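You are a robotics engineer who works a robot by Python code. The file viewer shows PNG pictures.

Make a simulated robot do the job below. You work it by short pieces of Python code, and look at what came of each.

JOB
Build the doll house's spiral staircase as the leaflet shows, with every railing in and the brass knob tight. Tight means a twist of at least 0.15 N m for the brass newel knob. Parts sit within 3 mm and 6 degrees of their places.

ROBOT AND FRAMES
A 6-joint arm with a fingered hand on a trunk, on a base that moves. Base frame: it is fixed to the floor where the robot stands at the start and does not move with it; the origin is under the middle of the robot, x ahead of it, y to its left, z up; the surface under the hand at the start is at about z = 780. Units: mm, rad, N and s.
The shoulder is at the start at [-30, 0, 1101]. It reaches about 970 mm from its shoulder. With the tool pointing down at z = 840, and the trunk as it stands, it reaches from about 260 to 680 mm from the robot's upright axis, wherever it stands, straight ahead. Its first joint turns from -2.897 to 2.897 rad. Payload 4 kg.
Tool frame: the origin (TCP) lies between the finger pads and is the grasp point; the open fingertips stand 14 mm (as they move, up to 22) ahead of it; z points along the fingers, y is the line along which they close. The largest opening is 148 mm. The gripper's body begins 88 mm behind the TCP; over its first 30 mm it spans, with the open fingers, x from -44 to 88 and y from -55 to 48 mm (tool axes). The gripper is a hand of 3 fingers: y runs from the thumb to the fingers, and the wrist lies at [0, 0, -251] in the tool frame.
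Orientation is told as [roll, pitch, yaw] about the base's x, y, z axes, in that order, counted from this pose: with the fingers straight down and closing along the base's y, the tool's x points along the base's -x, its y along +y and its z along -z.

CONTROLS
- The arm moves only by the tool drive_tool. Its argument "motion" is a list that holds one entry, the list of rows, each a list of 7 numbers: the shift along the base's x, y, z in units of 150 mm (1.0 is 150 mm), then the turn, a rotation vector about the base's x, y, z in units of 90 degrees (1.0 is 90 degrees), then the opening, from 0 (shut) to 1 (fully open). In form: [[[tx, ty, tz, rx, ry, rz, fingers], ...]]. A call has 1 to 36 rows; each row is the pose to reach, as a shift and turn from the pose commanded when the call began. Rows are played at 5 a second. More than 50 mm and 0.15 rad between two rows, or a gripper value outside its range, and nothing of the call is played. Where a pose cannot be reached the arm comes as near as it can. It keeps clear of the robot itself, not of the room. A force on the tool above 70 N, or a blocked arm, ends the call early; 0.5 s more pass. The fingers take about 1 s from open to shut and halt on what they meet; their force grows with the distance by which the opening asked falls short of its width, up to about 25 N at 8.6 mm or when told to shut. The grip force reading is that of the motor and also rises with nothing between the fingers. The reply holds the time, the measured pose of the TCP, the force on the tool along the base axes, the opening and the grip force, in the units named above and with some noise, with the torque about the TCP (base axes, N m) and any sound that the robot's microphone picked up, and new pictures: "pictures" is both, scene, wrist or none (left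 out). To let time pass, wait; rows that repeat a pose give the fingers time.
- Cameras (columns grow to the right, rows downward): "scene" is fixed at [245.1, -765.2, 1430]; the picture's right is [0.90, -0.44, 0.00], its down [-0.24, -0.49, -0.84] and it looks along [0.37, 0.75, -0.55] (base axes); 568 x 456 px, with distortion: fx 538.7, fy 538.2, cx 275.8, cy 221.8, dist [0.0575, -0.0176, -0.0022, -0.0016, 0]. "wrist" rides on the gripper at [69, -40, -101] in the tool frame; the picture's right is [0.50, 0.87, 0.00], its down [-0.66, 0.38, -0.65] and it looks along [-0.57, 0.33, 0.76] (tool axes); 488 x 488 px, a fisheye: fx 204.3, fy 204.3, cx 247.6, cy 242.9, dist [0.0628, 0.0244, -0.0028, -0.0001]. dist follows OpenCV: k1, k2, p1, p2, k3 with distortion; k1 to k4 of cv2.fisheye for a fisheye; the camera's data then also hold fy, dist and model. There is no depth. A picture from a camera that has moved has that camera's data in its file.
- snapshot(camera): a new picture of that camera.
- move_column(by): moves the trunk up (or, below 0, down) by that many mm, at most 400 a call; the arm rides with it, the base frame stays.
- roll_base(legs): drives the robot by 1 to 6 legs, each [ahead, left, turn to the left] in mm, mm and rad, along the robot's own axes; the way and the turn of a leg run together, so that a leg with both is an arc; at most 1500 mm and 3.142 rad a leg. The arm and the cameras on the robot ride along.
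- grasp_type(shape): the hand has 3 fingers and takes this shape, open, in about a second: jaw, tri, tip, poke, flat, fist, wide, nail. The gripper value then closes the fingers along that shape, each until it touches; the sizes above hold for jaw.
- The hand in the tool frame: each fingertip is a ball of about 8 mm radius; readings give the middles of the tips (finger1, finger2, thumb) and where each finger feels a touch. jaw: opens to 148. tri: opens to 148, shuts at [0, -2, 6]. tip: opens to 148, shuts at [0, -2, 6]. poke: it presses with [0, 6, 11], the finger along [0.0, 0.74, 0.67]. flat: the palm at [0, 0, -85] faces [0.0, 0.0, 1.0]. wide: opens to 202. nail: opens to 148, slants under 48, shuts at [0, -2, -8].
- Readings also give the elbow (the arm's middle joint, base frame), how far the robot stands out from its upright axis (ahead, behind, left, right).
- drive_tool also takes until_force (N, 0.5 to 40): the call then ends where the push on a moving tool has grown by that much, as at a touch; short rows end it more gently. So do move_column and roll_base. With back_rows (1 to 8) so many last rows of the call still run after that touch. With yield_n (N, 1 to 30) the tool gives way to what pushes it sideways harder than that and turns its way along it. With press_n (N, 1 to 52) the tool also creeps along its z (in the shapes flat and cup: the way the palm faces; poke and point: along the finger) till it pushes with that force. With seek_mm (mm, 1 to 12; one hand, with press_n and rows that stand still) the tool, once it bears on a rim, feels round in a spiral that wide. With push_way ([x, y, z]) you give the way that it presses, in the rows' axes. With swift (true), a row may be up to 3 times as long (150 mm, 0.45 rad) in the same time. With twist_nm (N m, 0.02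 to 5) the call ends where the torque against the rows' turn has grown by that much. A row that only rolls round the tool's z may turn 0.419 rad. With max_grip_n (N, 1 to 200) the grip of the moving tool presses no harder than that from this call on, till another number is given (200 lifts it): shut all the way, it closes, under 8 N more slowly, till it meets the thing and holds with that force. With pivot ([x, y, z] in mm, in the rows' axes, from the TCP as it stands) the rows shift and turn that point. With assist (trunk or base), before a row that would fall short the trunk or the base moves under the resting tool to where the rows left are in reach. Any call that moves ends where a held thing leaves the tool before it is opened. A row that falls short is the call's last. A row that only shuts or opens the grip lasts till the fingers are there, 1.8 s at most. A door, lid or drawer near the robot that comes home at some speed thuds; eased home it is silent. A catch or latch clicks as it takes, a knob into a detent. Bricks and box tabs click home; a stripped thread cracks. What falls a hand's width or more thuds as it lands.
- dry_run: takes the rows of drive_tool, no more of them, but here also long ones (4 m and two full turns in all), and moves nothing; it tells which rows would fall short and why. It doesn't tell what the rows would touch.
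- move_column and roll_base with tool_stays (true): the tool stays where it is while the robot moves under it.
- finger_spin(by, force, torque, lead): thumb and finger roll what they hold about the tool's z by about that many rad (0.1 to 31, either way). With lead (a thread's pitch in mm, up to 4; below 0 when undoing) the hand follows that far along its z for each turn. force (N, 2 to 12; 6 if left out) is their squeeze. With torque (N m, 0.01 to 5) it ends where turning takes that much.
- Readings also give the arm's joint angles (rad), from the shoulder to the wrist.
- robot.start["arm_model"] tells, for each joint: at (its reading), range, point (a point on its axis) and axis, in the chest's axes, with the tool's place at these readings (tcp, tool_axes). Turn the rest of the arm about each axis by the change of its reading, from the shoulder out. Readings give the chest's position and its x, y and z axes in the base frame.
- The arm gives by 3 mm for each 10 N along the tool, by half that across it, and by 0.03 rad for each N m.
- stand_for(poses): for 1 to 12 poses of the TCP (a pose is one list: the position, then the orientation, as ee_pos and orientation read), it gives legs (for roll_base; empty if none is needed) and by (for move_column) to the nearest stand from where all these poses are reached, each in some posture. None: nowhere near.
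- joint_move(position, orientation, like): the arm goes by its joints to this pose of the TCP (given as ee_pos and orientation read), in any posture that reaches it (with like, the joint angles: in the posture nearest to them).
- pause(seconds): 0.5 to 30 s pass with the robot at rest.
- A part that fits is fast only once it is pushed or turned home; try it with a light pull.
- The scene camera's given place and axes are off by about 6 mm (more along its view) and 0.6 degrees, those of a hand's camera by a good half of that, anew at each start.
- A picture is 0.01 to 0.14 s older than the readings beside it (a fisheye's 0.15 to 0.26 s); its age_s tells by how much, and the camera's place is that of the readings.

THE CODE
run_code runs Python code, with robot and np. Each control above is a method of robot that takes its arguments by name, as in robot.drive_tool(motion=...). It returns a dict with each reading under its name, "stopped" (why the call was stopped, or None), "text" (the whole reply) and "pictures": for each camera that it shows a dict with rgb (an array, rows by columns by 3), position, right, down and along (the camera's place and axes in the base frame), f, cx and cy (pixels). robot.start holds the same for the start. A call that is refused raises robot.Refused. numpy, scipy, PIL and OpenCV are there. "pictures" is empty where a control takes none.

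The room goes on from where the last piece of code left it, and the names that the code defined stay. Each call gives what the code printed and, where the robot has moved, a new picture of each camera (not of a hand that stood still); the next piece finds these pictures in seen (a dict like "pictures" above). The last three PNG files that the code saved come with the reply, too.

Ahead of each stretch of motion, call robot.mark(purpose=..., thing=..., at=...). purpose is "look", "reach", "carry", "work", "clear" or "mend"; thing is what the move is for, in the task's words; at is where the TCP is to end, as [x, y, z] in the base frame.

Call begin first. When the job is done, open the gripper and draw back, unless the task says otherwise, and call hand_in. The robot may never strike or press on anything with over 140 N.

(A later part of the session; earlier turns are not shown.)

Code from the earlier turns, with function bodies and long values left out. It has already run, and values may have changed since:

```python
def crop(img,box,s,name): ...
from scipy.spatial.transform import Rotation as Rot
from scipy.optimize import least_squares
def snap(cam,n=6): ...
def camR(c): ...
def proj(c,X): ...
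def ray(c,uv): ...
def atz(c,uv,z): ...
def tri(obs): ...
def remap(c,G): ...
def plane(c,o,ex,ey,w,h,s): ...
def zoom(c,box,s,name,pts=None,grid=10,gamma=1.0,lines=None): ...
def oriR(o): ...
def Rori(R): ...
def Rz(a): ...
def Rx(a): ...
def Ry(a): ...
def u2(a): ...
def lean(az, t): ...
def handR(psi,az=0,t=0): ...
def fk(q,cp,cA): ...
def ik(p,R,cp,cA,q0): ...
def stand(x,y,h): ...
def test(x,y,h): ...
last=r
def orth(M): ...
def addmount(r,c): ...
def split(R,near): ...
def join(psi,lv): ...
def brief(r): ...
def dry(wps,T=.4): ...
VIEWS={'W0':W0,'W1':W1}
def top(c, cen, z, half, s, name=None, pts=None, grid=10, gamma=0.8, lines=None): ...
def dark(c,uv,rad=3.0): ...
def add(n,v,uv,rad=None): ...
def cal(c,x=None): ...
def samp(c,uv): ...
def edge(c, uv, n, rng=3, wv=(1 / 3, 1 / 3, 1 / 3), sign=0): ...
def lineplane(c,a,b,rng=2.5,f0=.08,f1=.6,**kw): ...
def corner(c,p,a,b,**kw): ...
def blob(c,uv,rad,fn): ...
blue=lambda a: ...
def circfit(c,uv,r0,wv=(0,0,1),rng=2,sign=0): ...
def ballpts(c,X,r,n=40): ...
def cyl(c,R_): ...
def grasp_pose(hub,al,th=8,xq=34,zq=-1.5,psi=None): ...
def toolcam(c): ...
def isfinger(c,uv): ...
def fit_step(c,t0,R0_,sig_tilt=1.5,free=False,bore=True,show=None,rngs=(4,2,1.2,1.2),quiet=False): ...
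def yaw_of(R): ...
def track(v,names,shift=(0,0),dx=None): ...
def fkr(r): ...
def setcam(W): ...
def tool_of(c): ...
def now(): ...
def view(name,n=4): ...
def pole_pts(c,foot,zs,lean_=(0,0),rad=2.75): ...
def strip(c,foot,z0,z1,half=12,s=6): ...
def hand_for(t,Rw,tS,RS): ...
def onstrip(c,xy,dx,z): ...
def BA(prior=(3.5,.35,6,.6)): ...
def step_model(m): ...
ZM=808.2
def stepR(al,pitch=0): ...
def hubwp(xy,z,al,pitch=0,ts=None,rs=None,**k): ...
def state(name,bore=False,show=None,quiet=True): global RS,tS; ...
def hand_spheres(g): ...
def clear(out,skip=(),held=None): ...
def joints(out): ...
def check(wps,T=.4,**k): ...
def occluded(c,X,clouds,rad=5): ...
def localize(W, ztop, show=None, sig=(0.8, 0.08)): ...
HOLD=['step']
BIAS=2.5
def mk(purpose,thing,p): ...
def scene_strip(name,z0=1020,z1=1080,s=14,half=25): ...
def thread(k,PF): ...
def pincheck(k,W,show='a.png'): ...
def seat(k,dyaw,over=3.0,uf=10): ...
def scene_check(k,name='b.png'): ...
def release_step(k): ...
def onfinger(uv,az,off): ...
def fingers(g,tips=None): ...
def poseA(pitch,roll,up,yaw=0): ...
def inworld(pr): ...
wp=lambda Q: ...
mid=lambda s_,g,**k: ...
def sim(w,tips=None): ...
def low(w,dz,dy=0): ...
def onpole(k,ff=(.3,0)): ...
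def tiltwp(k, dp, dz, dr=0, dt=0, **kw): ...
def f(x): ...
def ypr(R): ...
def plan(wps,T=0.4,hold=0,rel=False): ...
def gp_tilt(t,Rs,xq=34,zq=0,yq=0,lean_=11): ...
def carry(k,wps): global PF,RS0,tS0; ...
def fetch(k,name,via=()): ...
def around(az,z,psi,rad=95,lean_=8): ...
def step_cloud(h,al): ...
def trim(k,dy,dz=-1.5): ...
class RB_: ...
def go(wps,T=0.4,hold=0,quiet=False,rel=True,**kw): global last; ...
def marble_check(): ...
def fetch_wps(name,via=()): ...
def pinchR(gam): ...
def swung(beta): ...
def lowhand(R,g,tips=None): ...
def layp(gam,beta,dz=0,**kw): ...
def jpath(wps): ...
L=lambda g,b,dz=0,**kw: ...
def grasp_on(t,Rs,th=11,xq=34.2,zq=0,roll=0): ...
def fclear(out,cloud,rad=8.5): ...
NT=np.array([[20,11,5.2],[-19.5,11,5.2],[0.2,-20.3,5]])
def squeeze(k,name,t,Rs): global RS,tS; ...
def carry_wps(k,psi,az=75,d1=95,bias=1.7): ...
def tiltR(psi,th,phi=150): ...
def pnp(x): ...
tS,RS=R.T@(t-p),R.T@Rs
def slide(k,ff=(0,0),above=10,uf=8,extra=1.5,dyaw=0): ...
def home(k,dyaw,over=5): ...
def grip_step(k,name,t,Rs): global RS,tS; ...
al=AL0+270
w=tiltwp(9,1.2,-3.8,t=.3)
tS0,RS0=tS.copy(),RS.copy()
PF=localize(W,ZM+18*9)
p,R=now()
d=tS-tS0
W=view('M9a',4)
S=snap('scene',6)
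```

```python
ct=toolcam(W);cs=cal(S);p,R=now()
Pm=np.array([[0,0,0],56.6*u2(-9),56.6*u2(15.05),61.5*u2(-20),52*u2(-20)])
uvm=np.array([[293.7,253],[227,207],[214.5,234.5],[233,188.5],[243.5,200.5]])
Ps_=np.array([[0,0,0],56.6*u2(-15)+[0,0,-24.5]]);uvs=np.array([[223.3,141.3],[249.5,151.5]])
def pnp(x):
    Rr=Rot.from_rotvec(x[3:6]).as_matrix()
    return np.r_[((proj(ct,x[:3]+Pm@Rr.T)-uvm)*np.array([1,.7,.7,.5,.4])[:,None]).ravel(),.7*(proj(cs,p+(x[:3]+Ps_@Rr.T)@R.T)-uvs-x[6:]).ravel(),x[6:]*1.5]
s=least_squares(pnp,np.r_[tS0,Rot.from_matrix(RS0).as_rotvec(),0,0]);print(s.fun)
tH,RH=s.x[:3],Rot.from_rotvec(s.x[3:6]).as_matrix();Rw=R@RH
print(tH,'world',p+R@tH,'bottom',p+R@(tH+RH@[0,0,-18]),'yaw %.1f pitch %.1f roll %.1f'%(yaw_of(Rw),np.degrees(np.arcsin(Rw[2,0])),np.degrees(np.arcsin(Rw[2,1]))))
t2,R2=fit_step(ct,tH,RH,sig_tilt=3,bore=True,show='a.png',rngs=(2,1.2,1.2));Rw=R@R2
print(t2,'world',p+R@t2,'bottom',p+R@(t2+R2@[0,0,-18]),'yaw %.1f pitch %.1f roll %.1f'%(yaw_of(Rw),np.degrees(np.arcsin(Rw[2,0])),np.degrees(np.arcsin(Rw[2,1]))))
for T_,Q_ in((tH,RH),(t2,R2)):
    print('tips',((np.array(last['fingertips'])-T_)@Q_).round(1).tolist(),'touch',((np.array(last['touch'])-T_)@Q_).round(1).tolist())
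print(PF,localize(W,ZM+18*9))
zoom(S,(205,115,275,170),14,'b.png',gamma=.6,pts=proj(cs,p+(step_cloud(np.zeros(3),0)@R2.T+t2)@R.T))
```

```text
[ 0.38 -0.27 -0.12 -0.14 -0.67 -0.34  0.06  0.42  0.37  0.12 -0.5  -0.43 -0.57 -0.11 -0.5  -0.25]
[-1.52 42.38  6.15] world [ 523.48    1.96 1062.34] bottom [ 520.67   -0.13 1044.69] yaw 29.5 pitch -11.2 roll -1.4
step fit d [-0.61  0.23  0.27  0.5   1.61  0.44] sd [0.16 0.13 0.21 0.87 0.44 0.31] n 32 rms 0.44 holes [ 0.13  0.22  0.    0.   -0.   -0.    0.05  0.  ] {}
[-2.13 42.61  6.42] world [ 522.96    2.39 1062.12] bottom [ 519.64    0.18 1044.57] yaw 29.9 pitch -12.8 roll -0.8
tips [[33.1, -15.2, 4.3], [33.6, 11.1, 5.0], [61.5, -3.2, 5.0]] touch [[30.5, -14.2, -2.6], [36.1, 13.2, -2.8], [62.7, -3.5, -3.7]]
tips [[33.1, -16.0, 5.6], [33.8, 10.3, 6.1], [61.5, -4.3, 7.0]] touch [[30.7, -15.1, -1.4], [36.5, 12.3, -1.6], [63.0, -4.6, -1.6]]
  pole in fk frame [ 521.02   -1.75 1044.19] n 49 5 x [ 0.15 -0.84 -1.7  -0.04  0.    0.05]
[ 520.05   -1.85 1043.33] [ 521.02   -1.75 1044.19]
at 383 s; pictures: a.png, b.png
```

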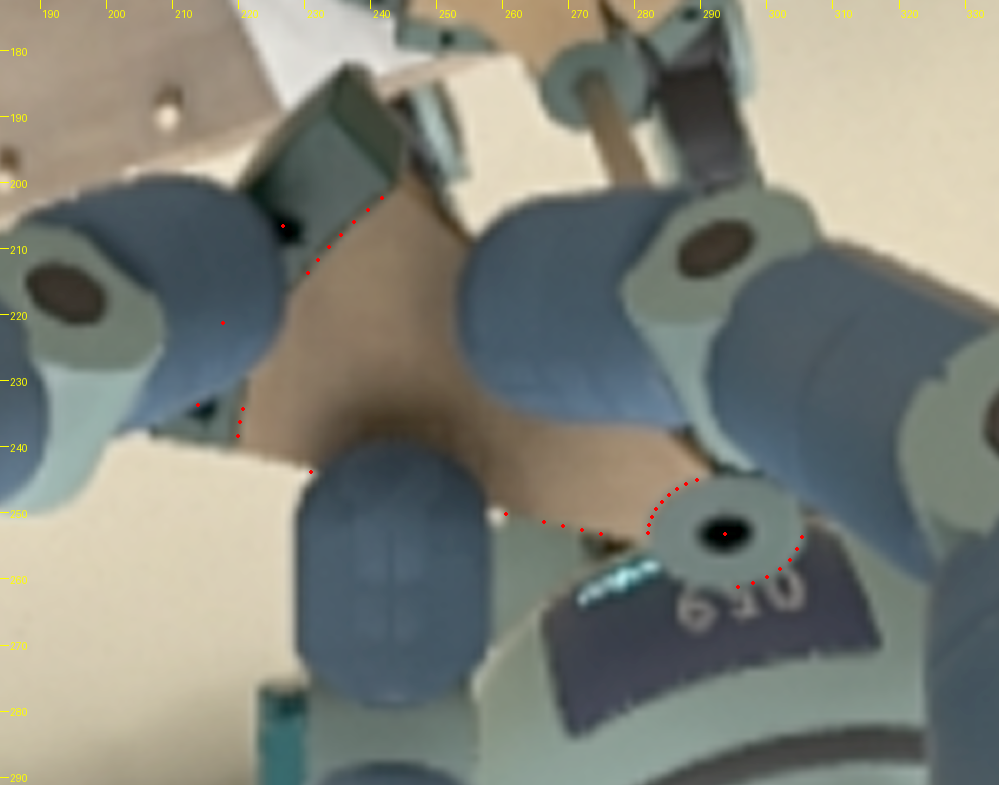

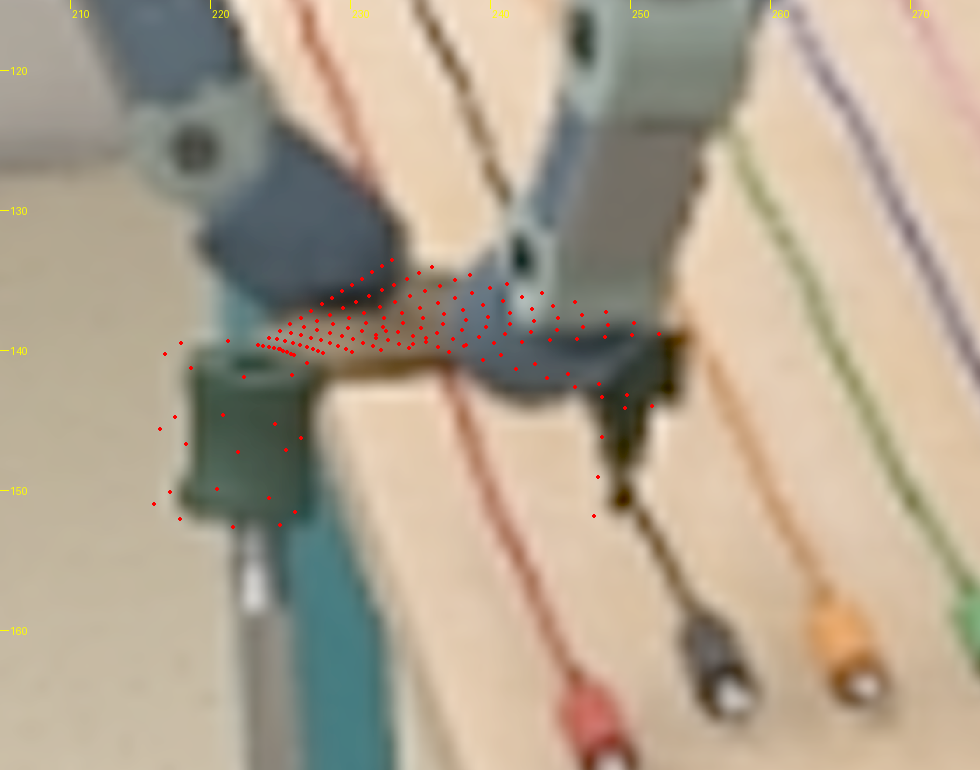

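```python
tS=.5*(tH+t2);RS=Rot.from_matrix([RH,R2]).mean().as_matrix();p,R=now()
hb=p+R@(tS+RS@[0,0,-18]);Rw=R@RS;Q=stepR(yaw_of(Rw)+.5,1.0)@Rw.T;print(hb,np.degrees(Rot.from_matrix(Q).as_rotvec()))
wps=[]
for f in(.33,.66,1):
    Qf=Rot.from_rotvec(f*Rot.from_matrix(Q).as_rotvec()).as_matrix();wps.append(dict(p=hb+Qf@(p-hb)+min(1,1.5*f)*np.array([.6,-1.2,2.0]),R=Qf@R,t=.25))
mk('mend','tenth step of the staircase',wps[-1]['p'])
go(wps,T=.2,hold=2)
W=view('M9b');zoom(W,(195,165,325,285),8,'c.png',gamma=.6);scene_strip('b.png')
tS,RS=fit_step(toolcam(W),tS,RS,sig_tilt=2,bore=True,show='a.png',rngs=(2,1.2,1.2));p,R=now();Rw=R@RS
print(tS,'world',p+R@tS,'bottom',p+R@(tS+RS@[0,0,-18]),'yaw %.1f pitch %.1f roll %.1f'%(yaw_of(Rw),np.degrees(np.arcsin(Rw[2,0])),np.degrees(np.arcsin(Rw[2,1]))))
PF=localize(W,ZM+18*9)
```

```text
[ 520.15    0.03 1044.63] [  7.41 -10.7    0.39]
t:384.8 | force:[-0.8, 1.1, -0.2] | torque:[0.0, -0.03, 0.03] | grip_width:28.0 | gripper_force:9.0 | fingertips:[[12.5, 7.9, 3.3], [-14.4, 9.1, 2.7], [0.1, -19.4, 4.7]] | joint angles:[-0.021, 0.194, 0.0, 1.679, 0.094, 1.073, 2.381] {'mean force': [0.32, 0.09, -0.19], 'touch': [[12.5, 11.5, 10.1], [-15.0, 6.4, 10.9], [-0.4, -19.9, 13.3]], "joints allow a turn about the tool's z of": [0.524, -5.236]}
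  at [ 558.97   16.91 1073.53] psi -241.7 miss [ 0.81  0.12 -1.08] fk-cmd [ 0.1   0.1  -0.56] rows 7
step fit d [-0.52  0.07 -0.04  3.54  0.62  0.15] sd [0.17 0.15 0.22 0.87 0.48 0.4 ] n 34 rms 0.37 holes [ 0.18  1.07 -0.    0.   -0.    0.   -0.1  -0.04] {}
[-2.34 42.56  6.25] world [ 520.88   -0.58 1063.57] bottom [ 520.47    0.38 1045.6 ] yaw 30.0 pitch 0.4 roll 3.3
  pole in fk frame [ 520.71   -1.64 1044.06] n 45 0 x [-0.12 -1.11 -1.9  -0.06 -0.03  0.05]
at 385 s; pictures: scene, wrist, c.png, b.png, a.png
```

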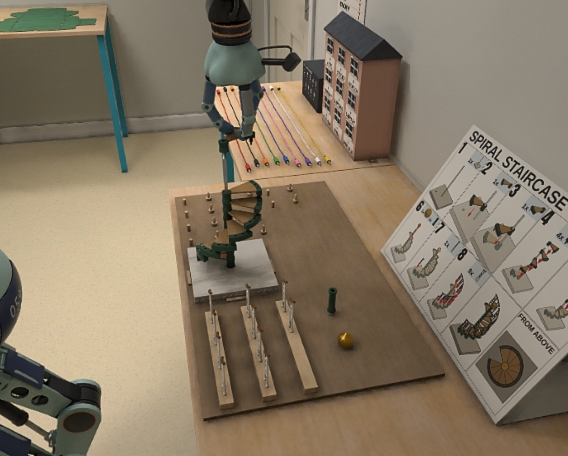

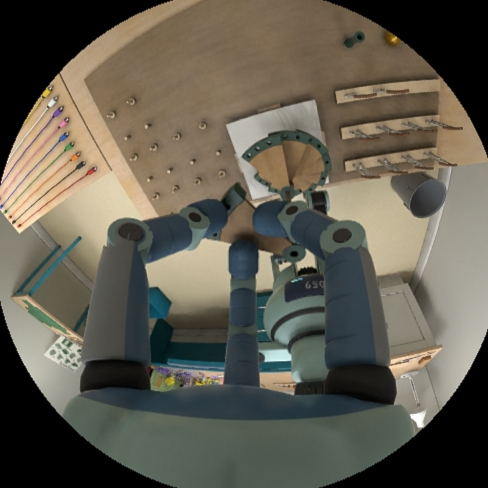

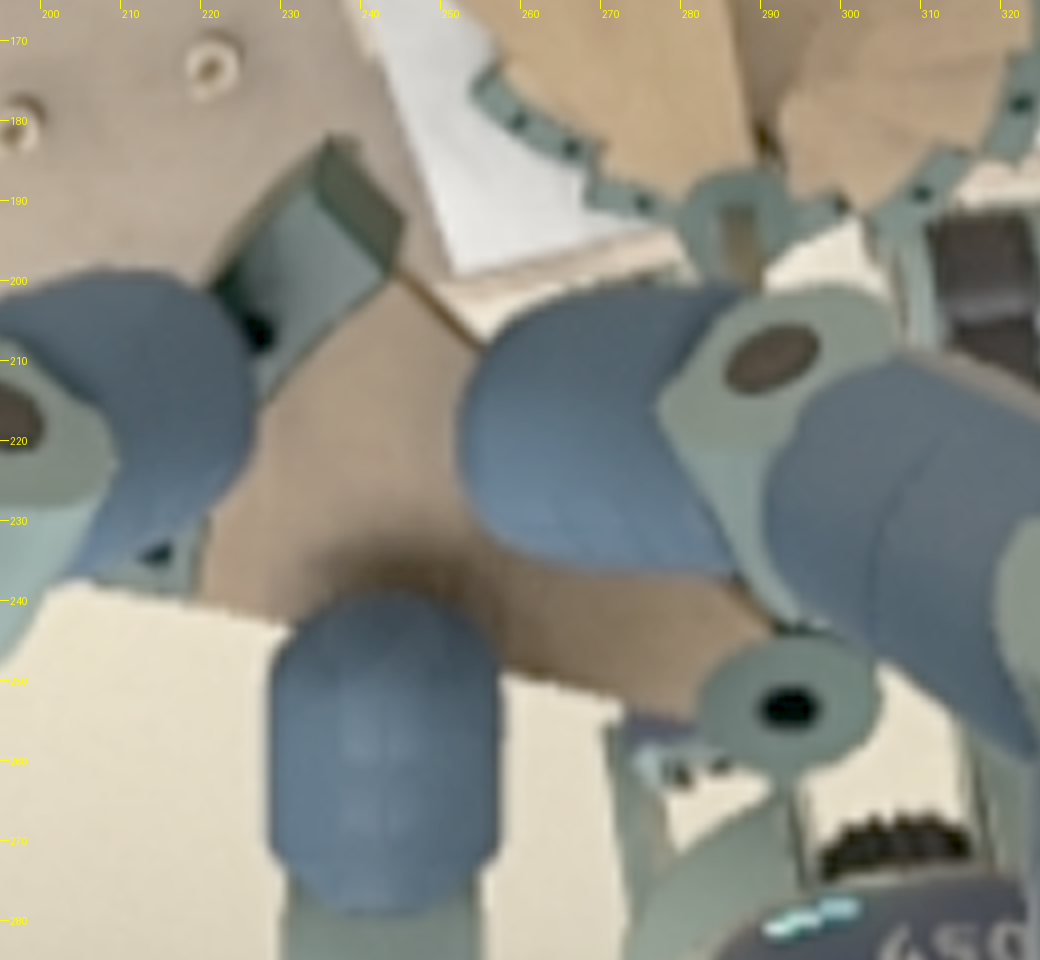

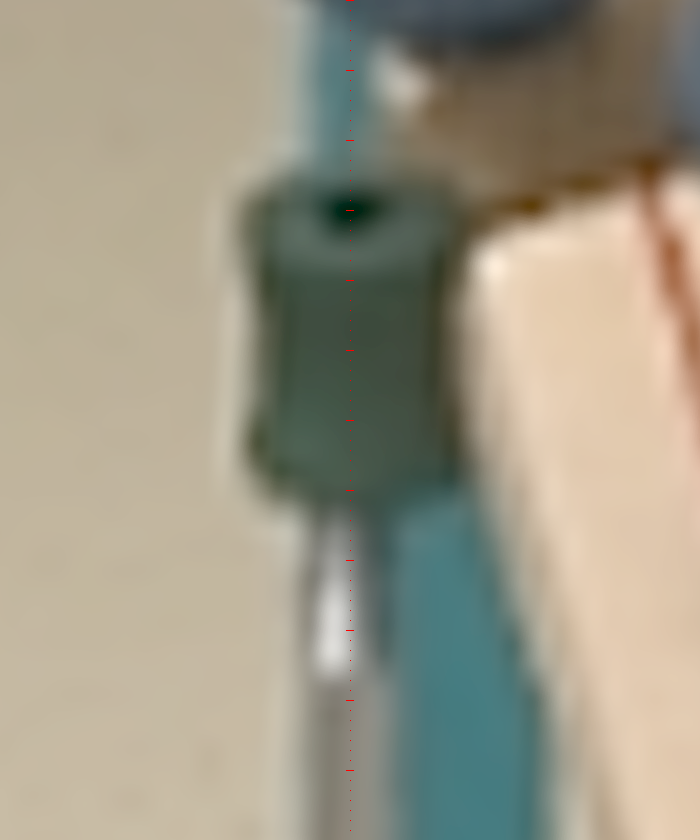

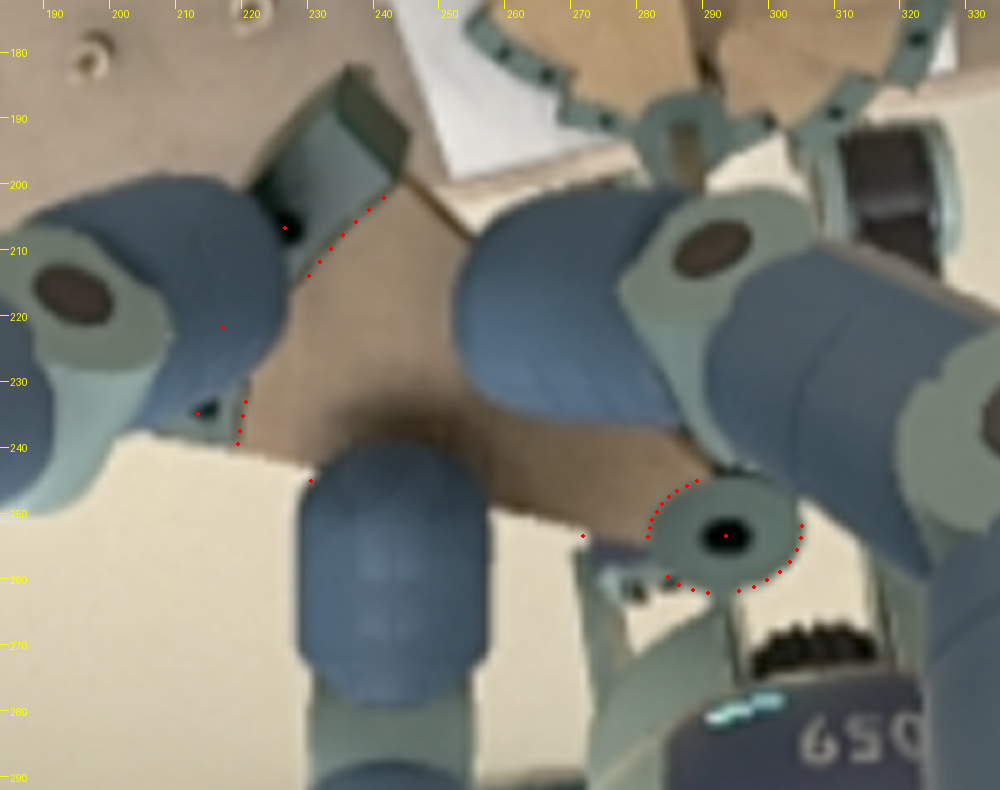

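```python
HP=np.array([[0,0,0],56.6*u2(-9),56.6*u2(15.05),61.5*u2(-20),52*u2(-20)])
def feats(W):
    return np.array([dark(W,FE[0],4.5),dark(W,FE[2],2.5)])
FE=uvm.copy();f0=feats(W);print(f0,feats(VIEWS['M9a']))
RS=Rot.from_matrix([RH,R2]).mean().as_matrix()
ct=toolcam(W);rr=ray(ct,f0[0]);tS=ct['position']+rr*np.linalg.norm(.5*(tH+t2)-ct['position']);print(tS)
def hubrep(name):
    W=view(name);p,R=now();f=feats(W);ct=toolcam(W);rr=ray(ct,f[0]);h=ct['position']+rr*np.linalg.norm(tS-ct['position']);Rw=R@RS
    pf=localize(W,ZM+18*9);hb=p+R@(h+RS@[0,0,-18]);print('  pixels',(f-f0).round(2).tolist(),'hub in hand',h-tS,'top',p+R@h-pf,'bottom',hb-pf,'yaw %.1f pitch %.1f roll %.1f'%(yaw_of(Rw),np.degrees(np.arcsin(Rw[2,0])),np.degrees(np.arcsin(Rw[2,1]))));scene_strip('b.png');zoom(W,(195,165,325,285),8,'c.png',gamma=.6);return W
p,R=now();go([dict(p=p-.8*u2(72)+[0,0,-.3],t=.2)],T=.01,hold=2,quiet=True)
W=hubrep('M9c')
```

```text
[[293.65 253.49]
 [214.88 234.36]] [[293.7  253.13]
 [214.99 234.59]]
[-2.18 42.5   6.04]
  at [ 558.69   15.85 1073.52] psi -241.7 miss [-0.03 -0.3   0.29] fk-cmd [ 0.05 -0.22 -0.16] rows 4
  pole in fk frame [ 520.82   -2.   1044.04] n 43 0 x [-0.32 -0.9  -1.73 -0.06 -0.01  0.04]
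  pixels [[-0.01, -0.0], [-0.02, 0.03]] hub in hand [-0.   -0.01  0.  ] top [-0.09  0.23 19.73] bottom [0.23 0.32 1.73] yaw 29.8 pitch 1.0 roll -0.2
at 386 s; pictures: scene, wrist, b.png, c.png
```

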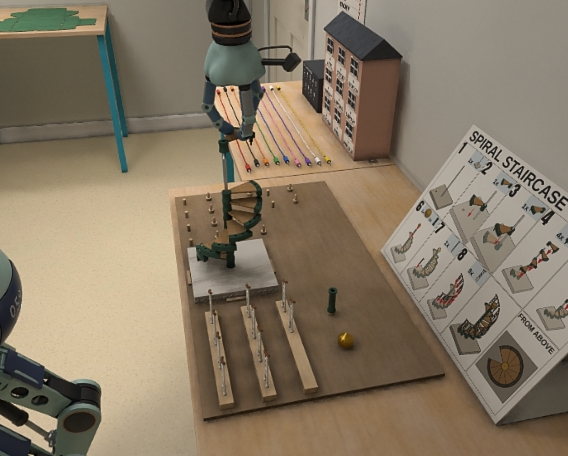

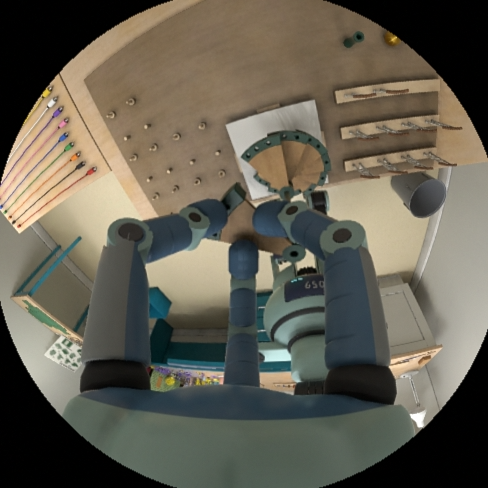

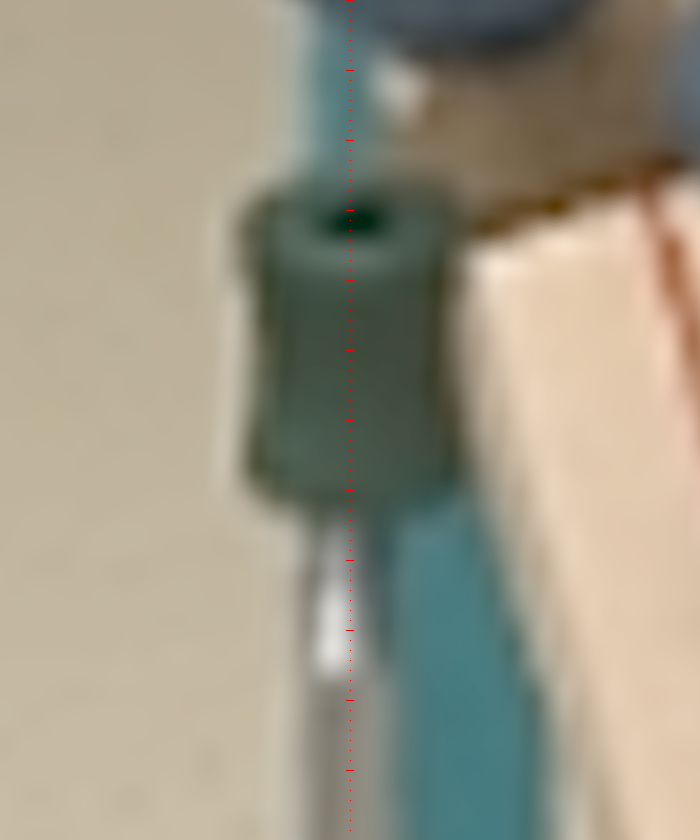

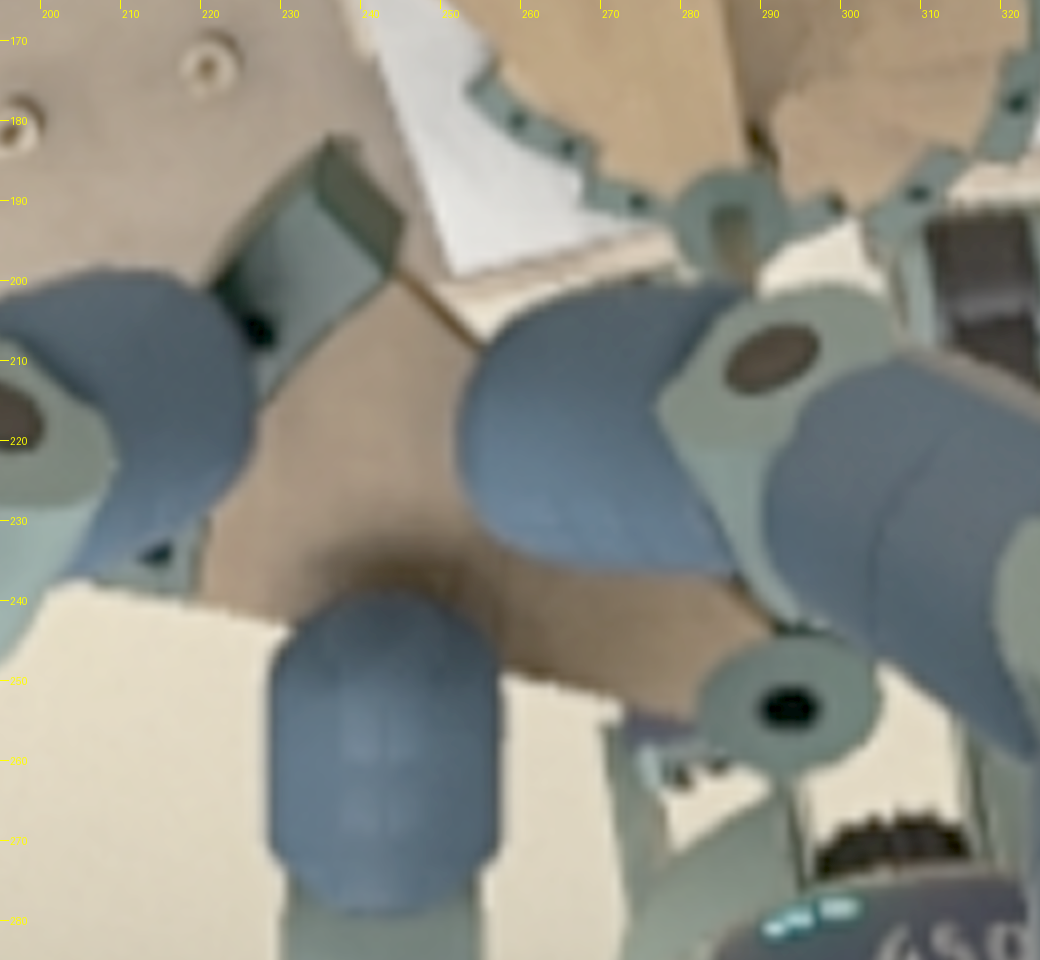

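```python
mk('carry','tenth step of the staircase',now()[0]+[0,0,-76])
p,R=now();go([dict(p=p+[0,0,-5.5],v=9)],T=.2,hold=2,until_force=3)
W=hubrep('M9d')
```

```text
t:387.2 | stopped:stopped in row 5: the force on the tool changed by as much as was asked; the commanded pose now lies on the row's line, as far along as the tool got | force:[0.0, -1.4, -0.9] | torque:[0.0, -0.03, 0.01] | grip_width:20.4 | gripper_force:9.3 | fingertips:[[6.3, 3.0, 0.0], [-7.5, 4.1, 0.2], [0.5, -11.1, 2.3]] | joint angles:[-0.019, 0.197, 0.0, 1.684, 0.094, 1.065, 2.377] {"joints allow a turn about the tool's z of": [0.524, -5.236], 'stopped in row 5': "the force on the tool changed by as much as was asked; the commanded pose now lies on the row's line, as far along as the tool got"}
  at [ 558.74   15.73 1070.4 ] psi -241.7 miss [ 0.04 -0.12  2.39] fk-cmd [0. 0. 0.] rows 7
  pole in fk frame [ 520.57   -2.2  1044.84] n 42 0 x [-0.51 -1.48 -1.17 -0.07  0.    0.05]
  pixels [[3.05, -6.82], [3.12, -3.04]] hub in hand [ 4.34 -0.11  2.86] top [ 2.56 -3.31 12.83] bottom [ 2.87 -3.23 -5.16] yaw 29.9 pitch 1.0 roll -0.3
at 388 s; pictures: scene, wrist, b.png, c.png
```

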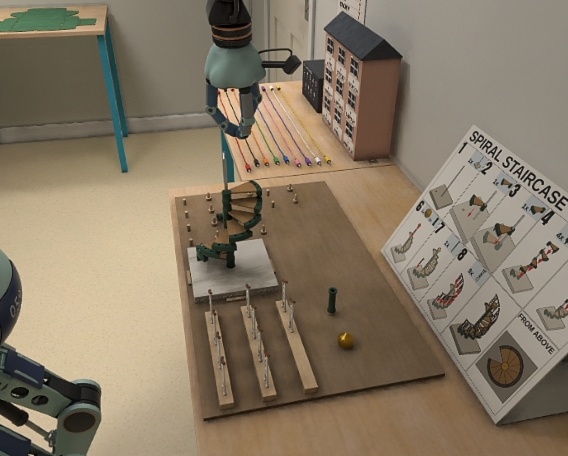

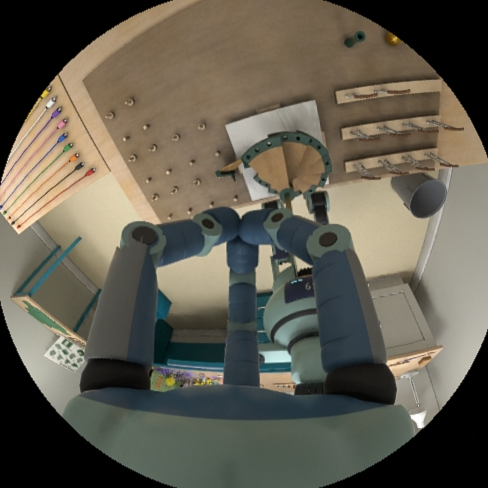

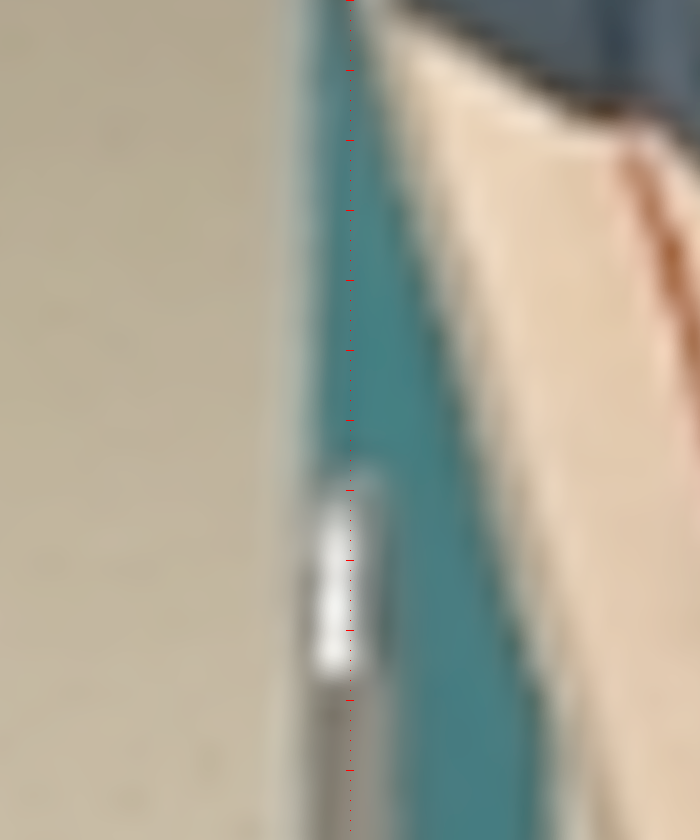

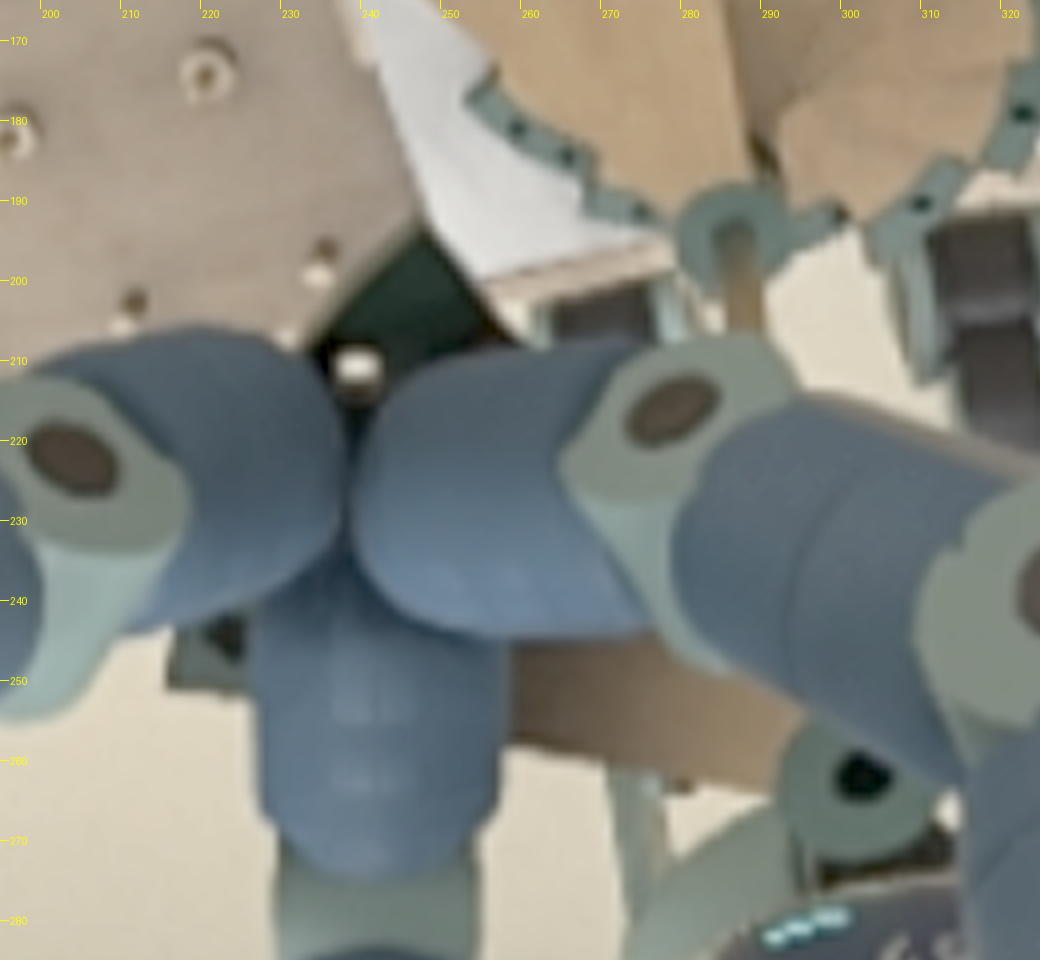

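```python
W=view('M9e',8);zoom(W,(195,135,285,215),12,'a.png',gamma=.7)
S=snap('scene',10);zoom(S,(175,170,295,290),8.5,'b.png',gamma=.7)
print(last['text'][-600:]);print(atz(cal(W),(228,172),800))
```

```text
0.0], [-7.5, 4.1, 0.2], [0.5, -11.1, 2.3]]
joint angles: [-0.019, 0.197, 0.0, 1.684, 0.094, 1.065, 2.377]
elbow: [227.0, 69.5, 1441.0]
joints allow a turn about the tool's z of: [0.524, -5.236]
trunk travel left (down, up): [-253.0, 64.0]
robot x, y, heading: [93.9, 100.4, -0.245]
stands out: [571.0, 291.0, 355.0, 260.0]
chest position: [36.7, 115.1, 1106.2]
chest axes: [[0.9589, -0.2395, -0.1522], [0.2423, 0.9702, 0.0], [0.1477, -0.0369, 0.9883]]
stopped in row 5: the force on the tool changed by as much as was asked; the commanded pose now lies on the row's line, as far along as the tool got
[534.94  99.59 800.  ]
at 388 s; pictures: a.png, b.png
```

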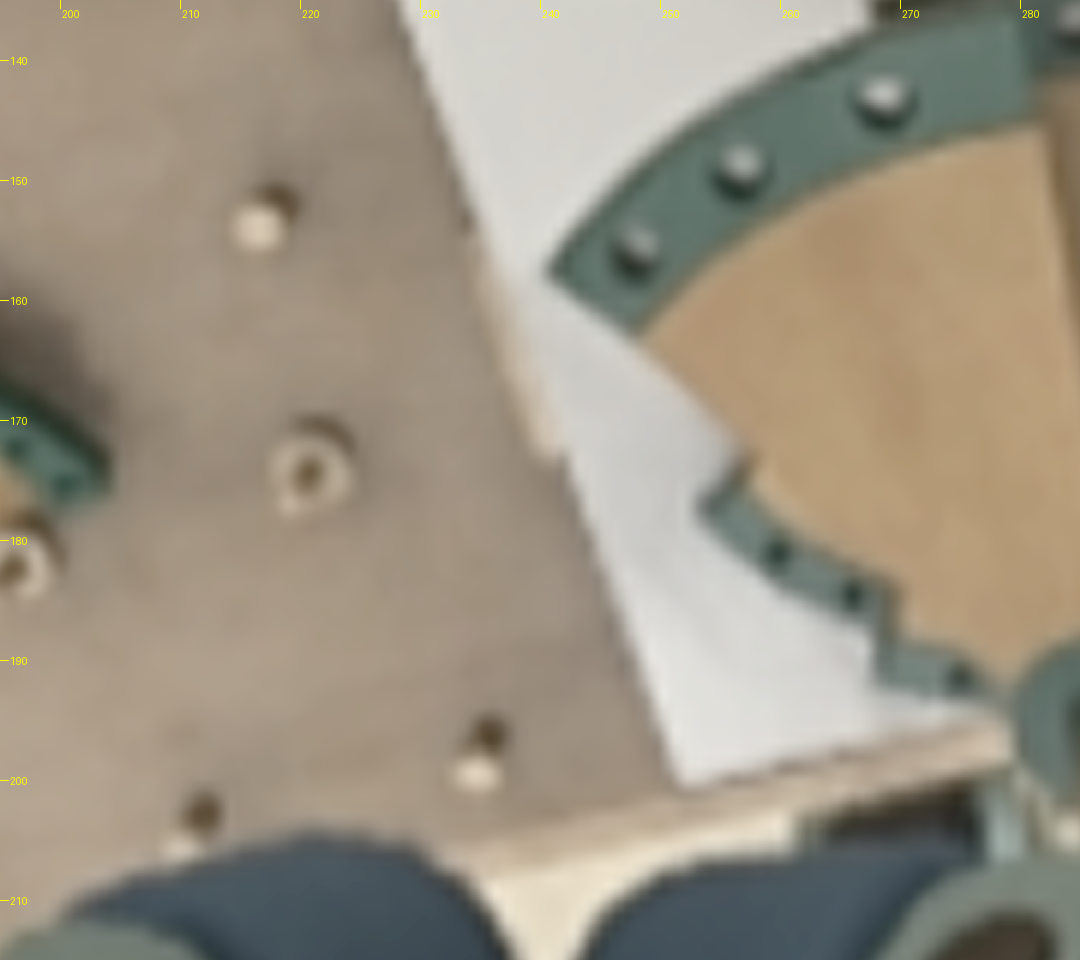

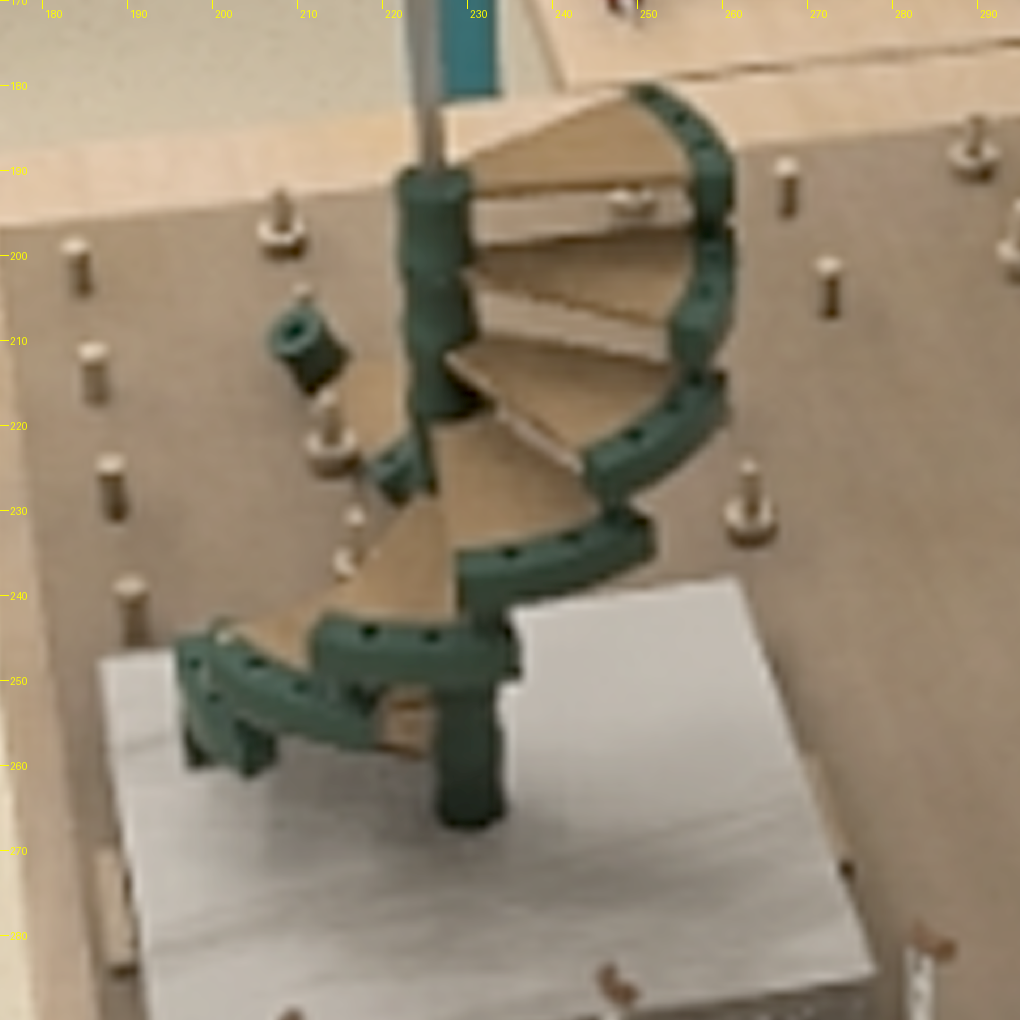

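```python
W=view('M9e',10);zoom(W,(150,140,230,220),12,'a.png',gamma=.7)
S=snap('scene',10);zoom(S,(195,195,240,240),22,'b.png',gamma=.7)
top(cal(W),(580,190),800,90,5.5,'c.png')
```

```text
at 388 s; pictures: a.png, b.png, c.png
```

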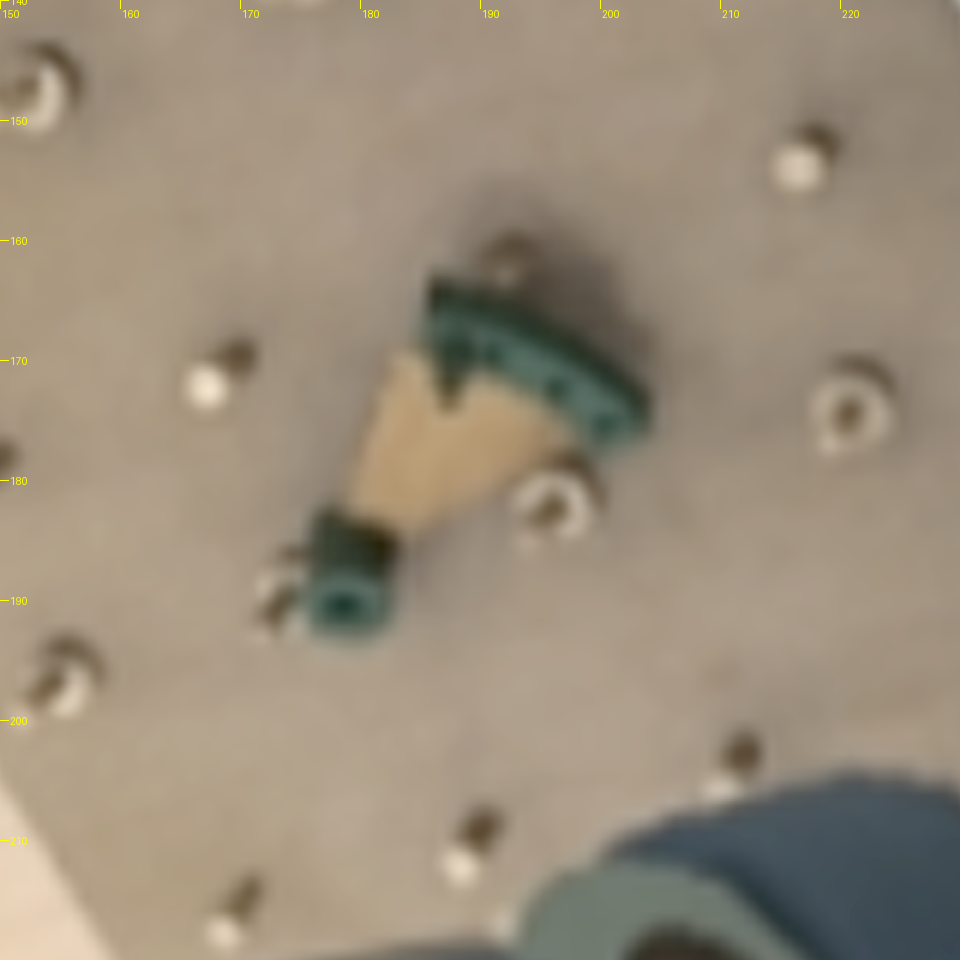

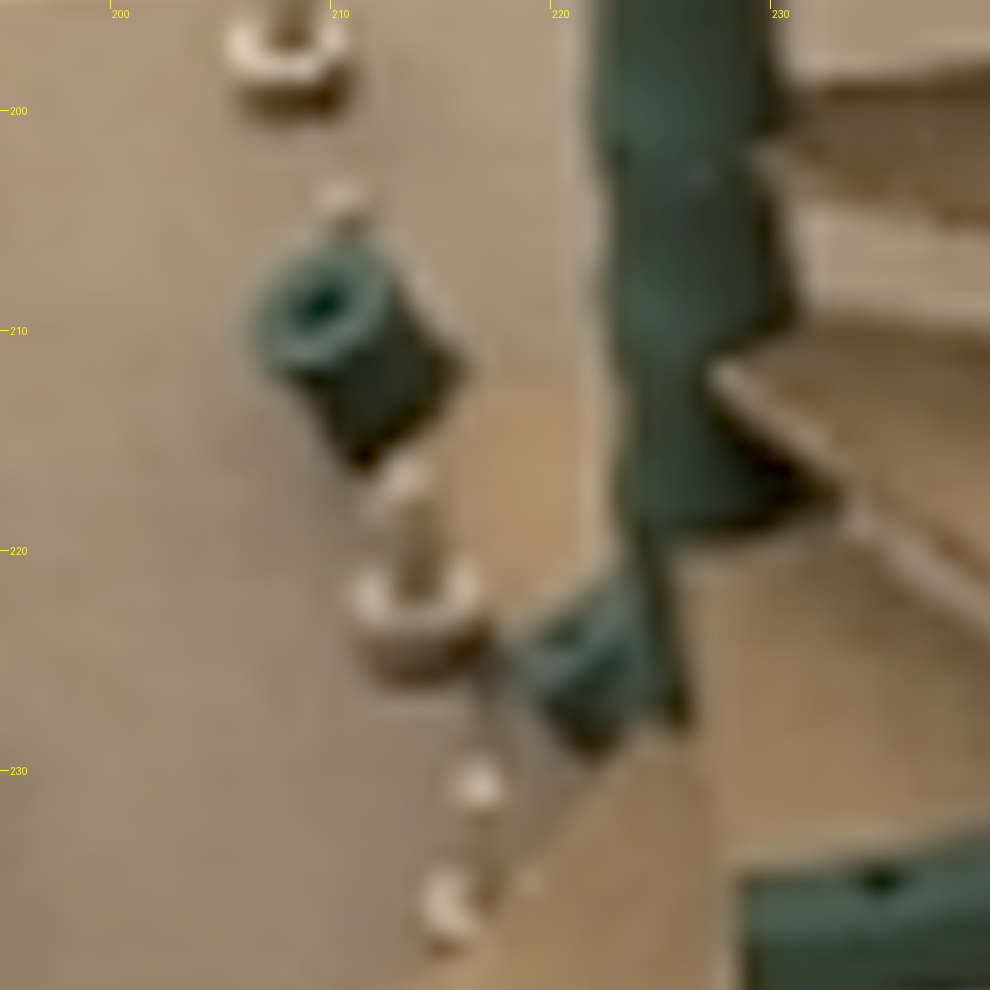

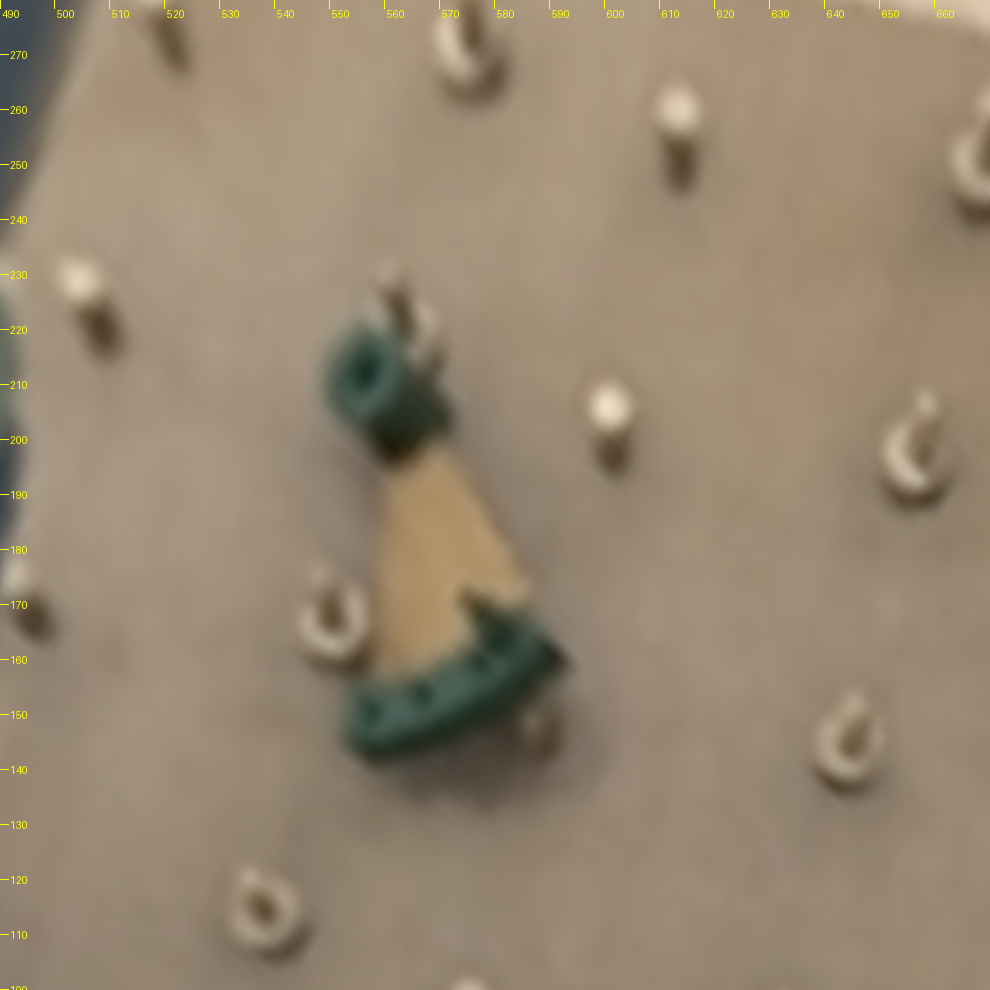

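```python
cw=cal(W);cs=cal(S);HOLD[0]=None
Pm=np.array([[0,0,-18],56.6*u2(15.05)+[0,0,-9],56.6*u2(4.05)+[0,0,-9],56.6*u2(-9)+[0,0,-9],56.6*u2(-15)+[0,0,-24]])
uvm=np.array([[178.6,190.3],[200.3,175.5],[196.3,172.3],[190.8,169.5],[187.3,173.5]]);uvs=np.array([[209.6,208.9],[220.6,224]])
ring0=np.array([8.25*u2(a) for a in range(0,360,5)])
def pnp(x):
    Rr=Rot.from_rotvec(x[3:6]).as_matrix();t=x[:3]
    return np.r_[((proj(cw,t+Pm@Rr.T)-uvm-x[6:8])*np.array([1,1,1,1,.5])[:,None]).ravel(),(proj(cs,t+Pm[:2]@Rr.T)-uvs).ravel(),x[6:8]*1.,((t+ring0@Rr.T)[:,2].min()-790)*.7,((t+Rr@(61.5*u2(20)))[2]-790)*.7]
R_=Rz(285)@Rx(155)
s=least_squares(pnp,np.r_[566,205,794,Rot.from_matrix(R_).as_rotvec(),0,0]);print(s.x,s.fun)
t,Rs=s.x[:3],Rot.from_rotvec(s.x[3:6]).as_matrix();print(t,Rs,np.degrees(np.arccos(Rs[2,2])))
for n_,q in dict(hubbot=[0,0,-18],pin=Pm[4],cm_out=61.5*u2(-20),cm_in=52*u2(-20),cp_out=61.5*u2(20),cp_in=52*u2(20),e20=[20,-10,0],e30=[30,-13,0],e40=[40,-16.1,0],p30=[30,13,0],com=[32,0,-6]).items(): print(n_,t+Rs@np.array(q))
print('posts',[tri([(cw,a),(cs,b)]) for a,b in(((216.5,154),(238.5,232)),)][:0],atz(cw,(216.5,154),806),atz(cw,(167.2,172.2),806),atz(cw,(188.5,212),806),atz(cw,(234.7,199.5),806))
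print('peg tips',tri([(cw,(194,184.7)),(cs,(213.4,216.7))]),tri([(cw,(172.2,192.3)),(cs,(210.4,204))]),tri([(cw,(219,176.8)),(cs,(216.8,230.6))]))
print('collar',atz(cw,(196,182.3),797),atz(cw,(221,174.3),797),atz(cw,(199.3,182.3),797))
sc=step_cloud(np.zeros(3),0)@Rs.T+t
zoom(W,(150,140,230,220),12,'a.png',gamma=.7,pts=proj(cw,sc))
```

```text
[566.86 205.19 793.46   2.61  -2.13   0.69   0.07  -0.49] [ 0.05  0.43 -0.02 -0.64  0.08 -0.28 -0.12 -0.14  0.15  0.3   0.26 -0.51 -0.77  0.17  0.07 -0.49 -0.34  0.26]
[566.86 205.19 793.46] [[ 0.17 -0.86  0.48]
 [-0.98 -0.21 -0.02]
 [ 0.12 -0.46 -0.88]] 151.43088751584511
hubbot [558.25 205.53 809.27]
pin [577.5  155.22 827.65]
cm_out [595.01 153.05 809.9 ]
cm_in [590.66 161.1  807.36]
cp_out [558.78 144.3  790.37]
cp_in [560.03 153.71 790.85]
e20 [578.94 187.71 800.41]
e30 [583.26 178.56 802.96]
e40 [587.67 169.42 805.55]
p30 [560.87 173.15 790.89]
com [569.55 174.01 802.43]
posts [] [575.87  95.99 806.  ] [601.18 202.02 806.  ] [506.43 224.02 806.  ] [481.3  118.45 806.  ]
peg tips (array([551.6 , 167.24, 811.87]), [array([ 0.03, -0.45]), array([-0.37, -0.18])]) (array([563.6 , 218.13, 812.77]), [array([ 0.04, -0.41]), array([-0.33, -0.19])]) (array([539.2 , 114.7 , 811.57]), [array([ 0.04, -0.61]), array([-0.51, -0.22])])
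collar [550.14 169.29 797.  ] [537.36 115.14 797.  ] [546.49 163.31 797.  ]
at 388 s; pictures: a.png
```

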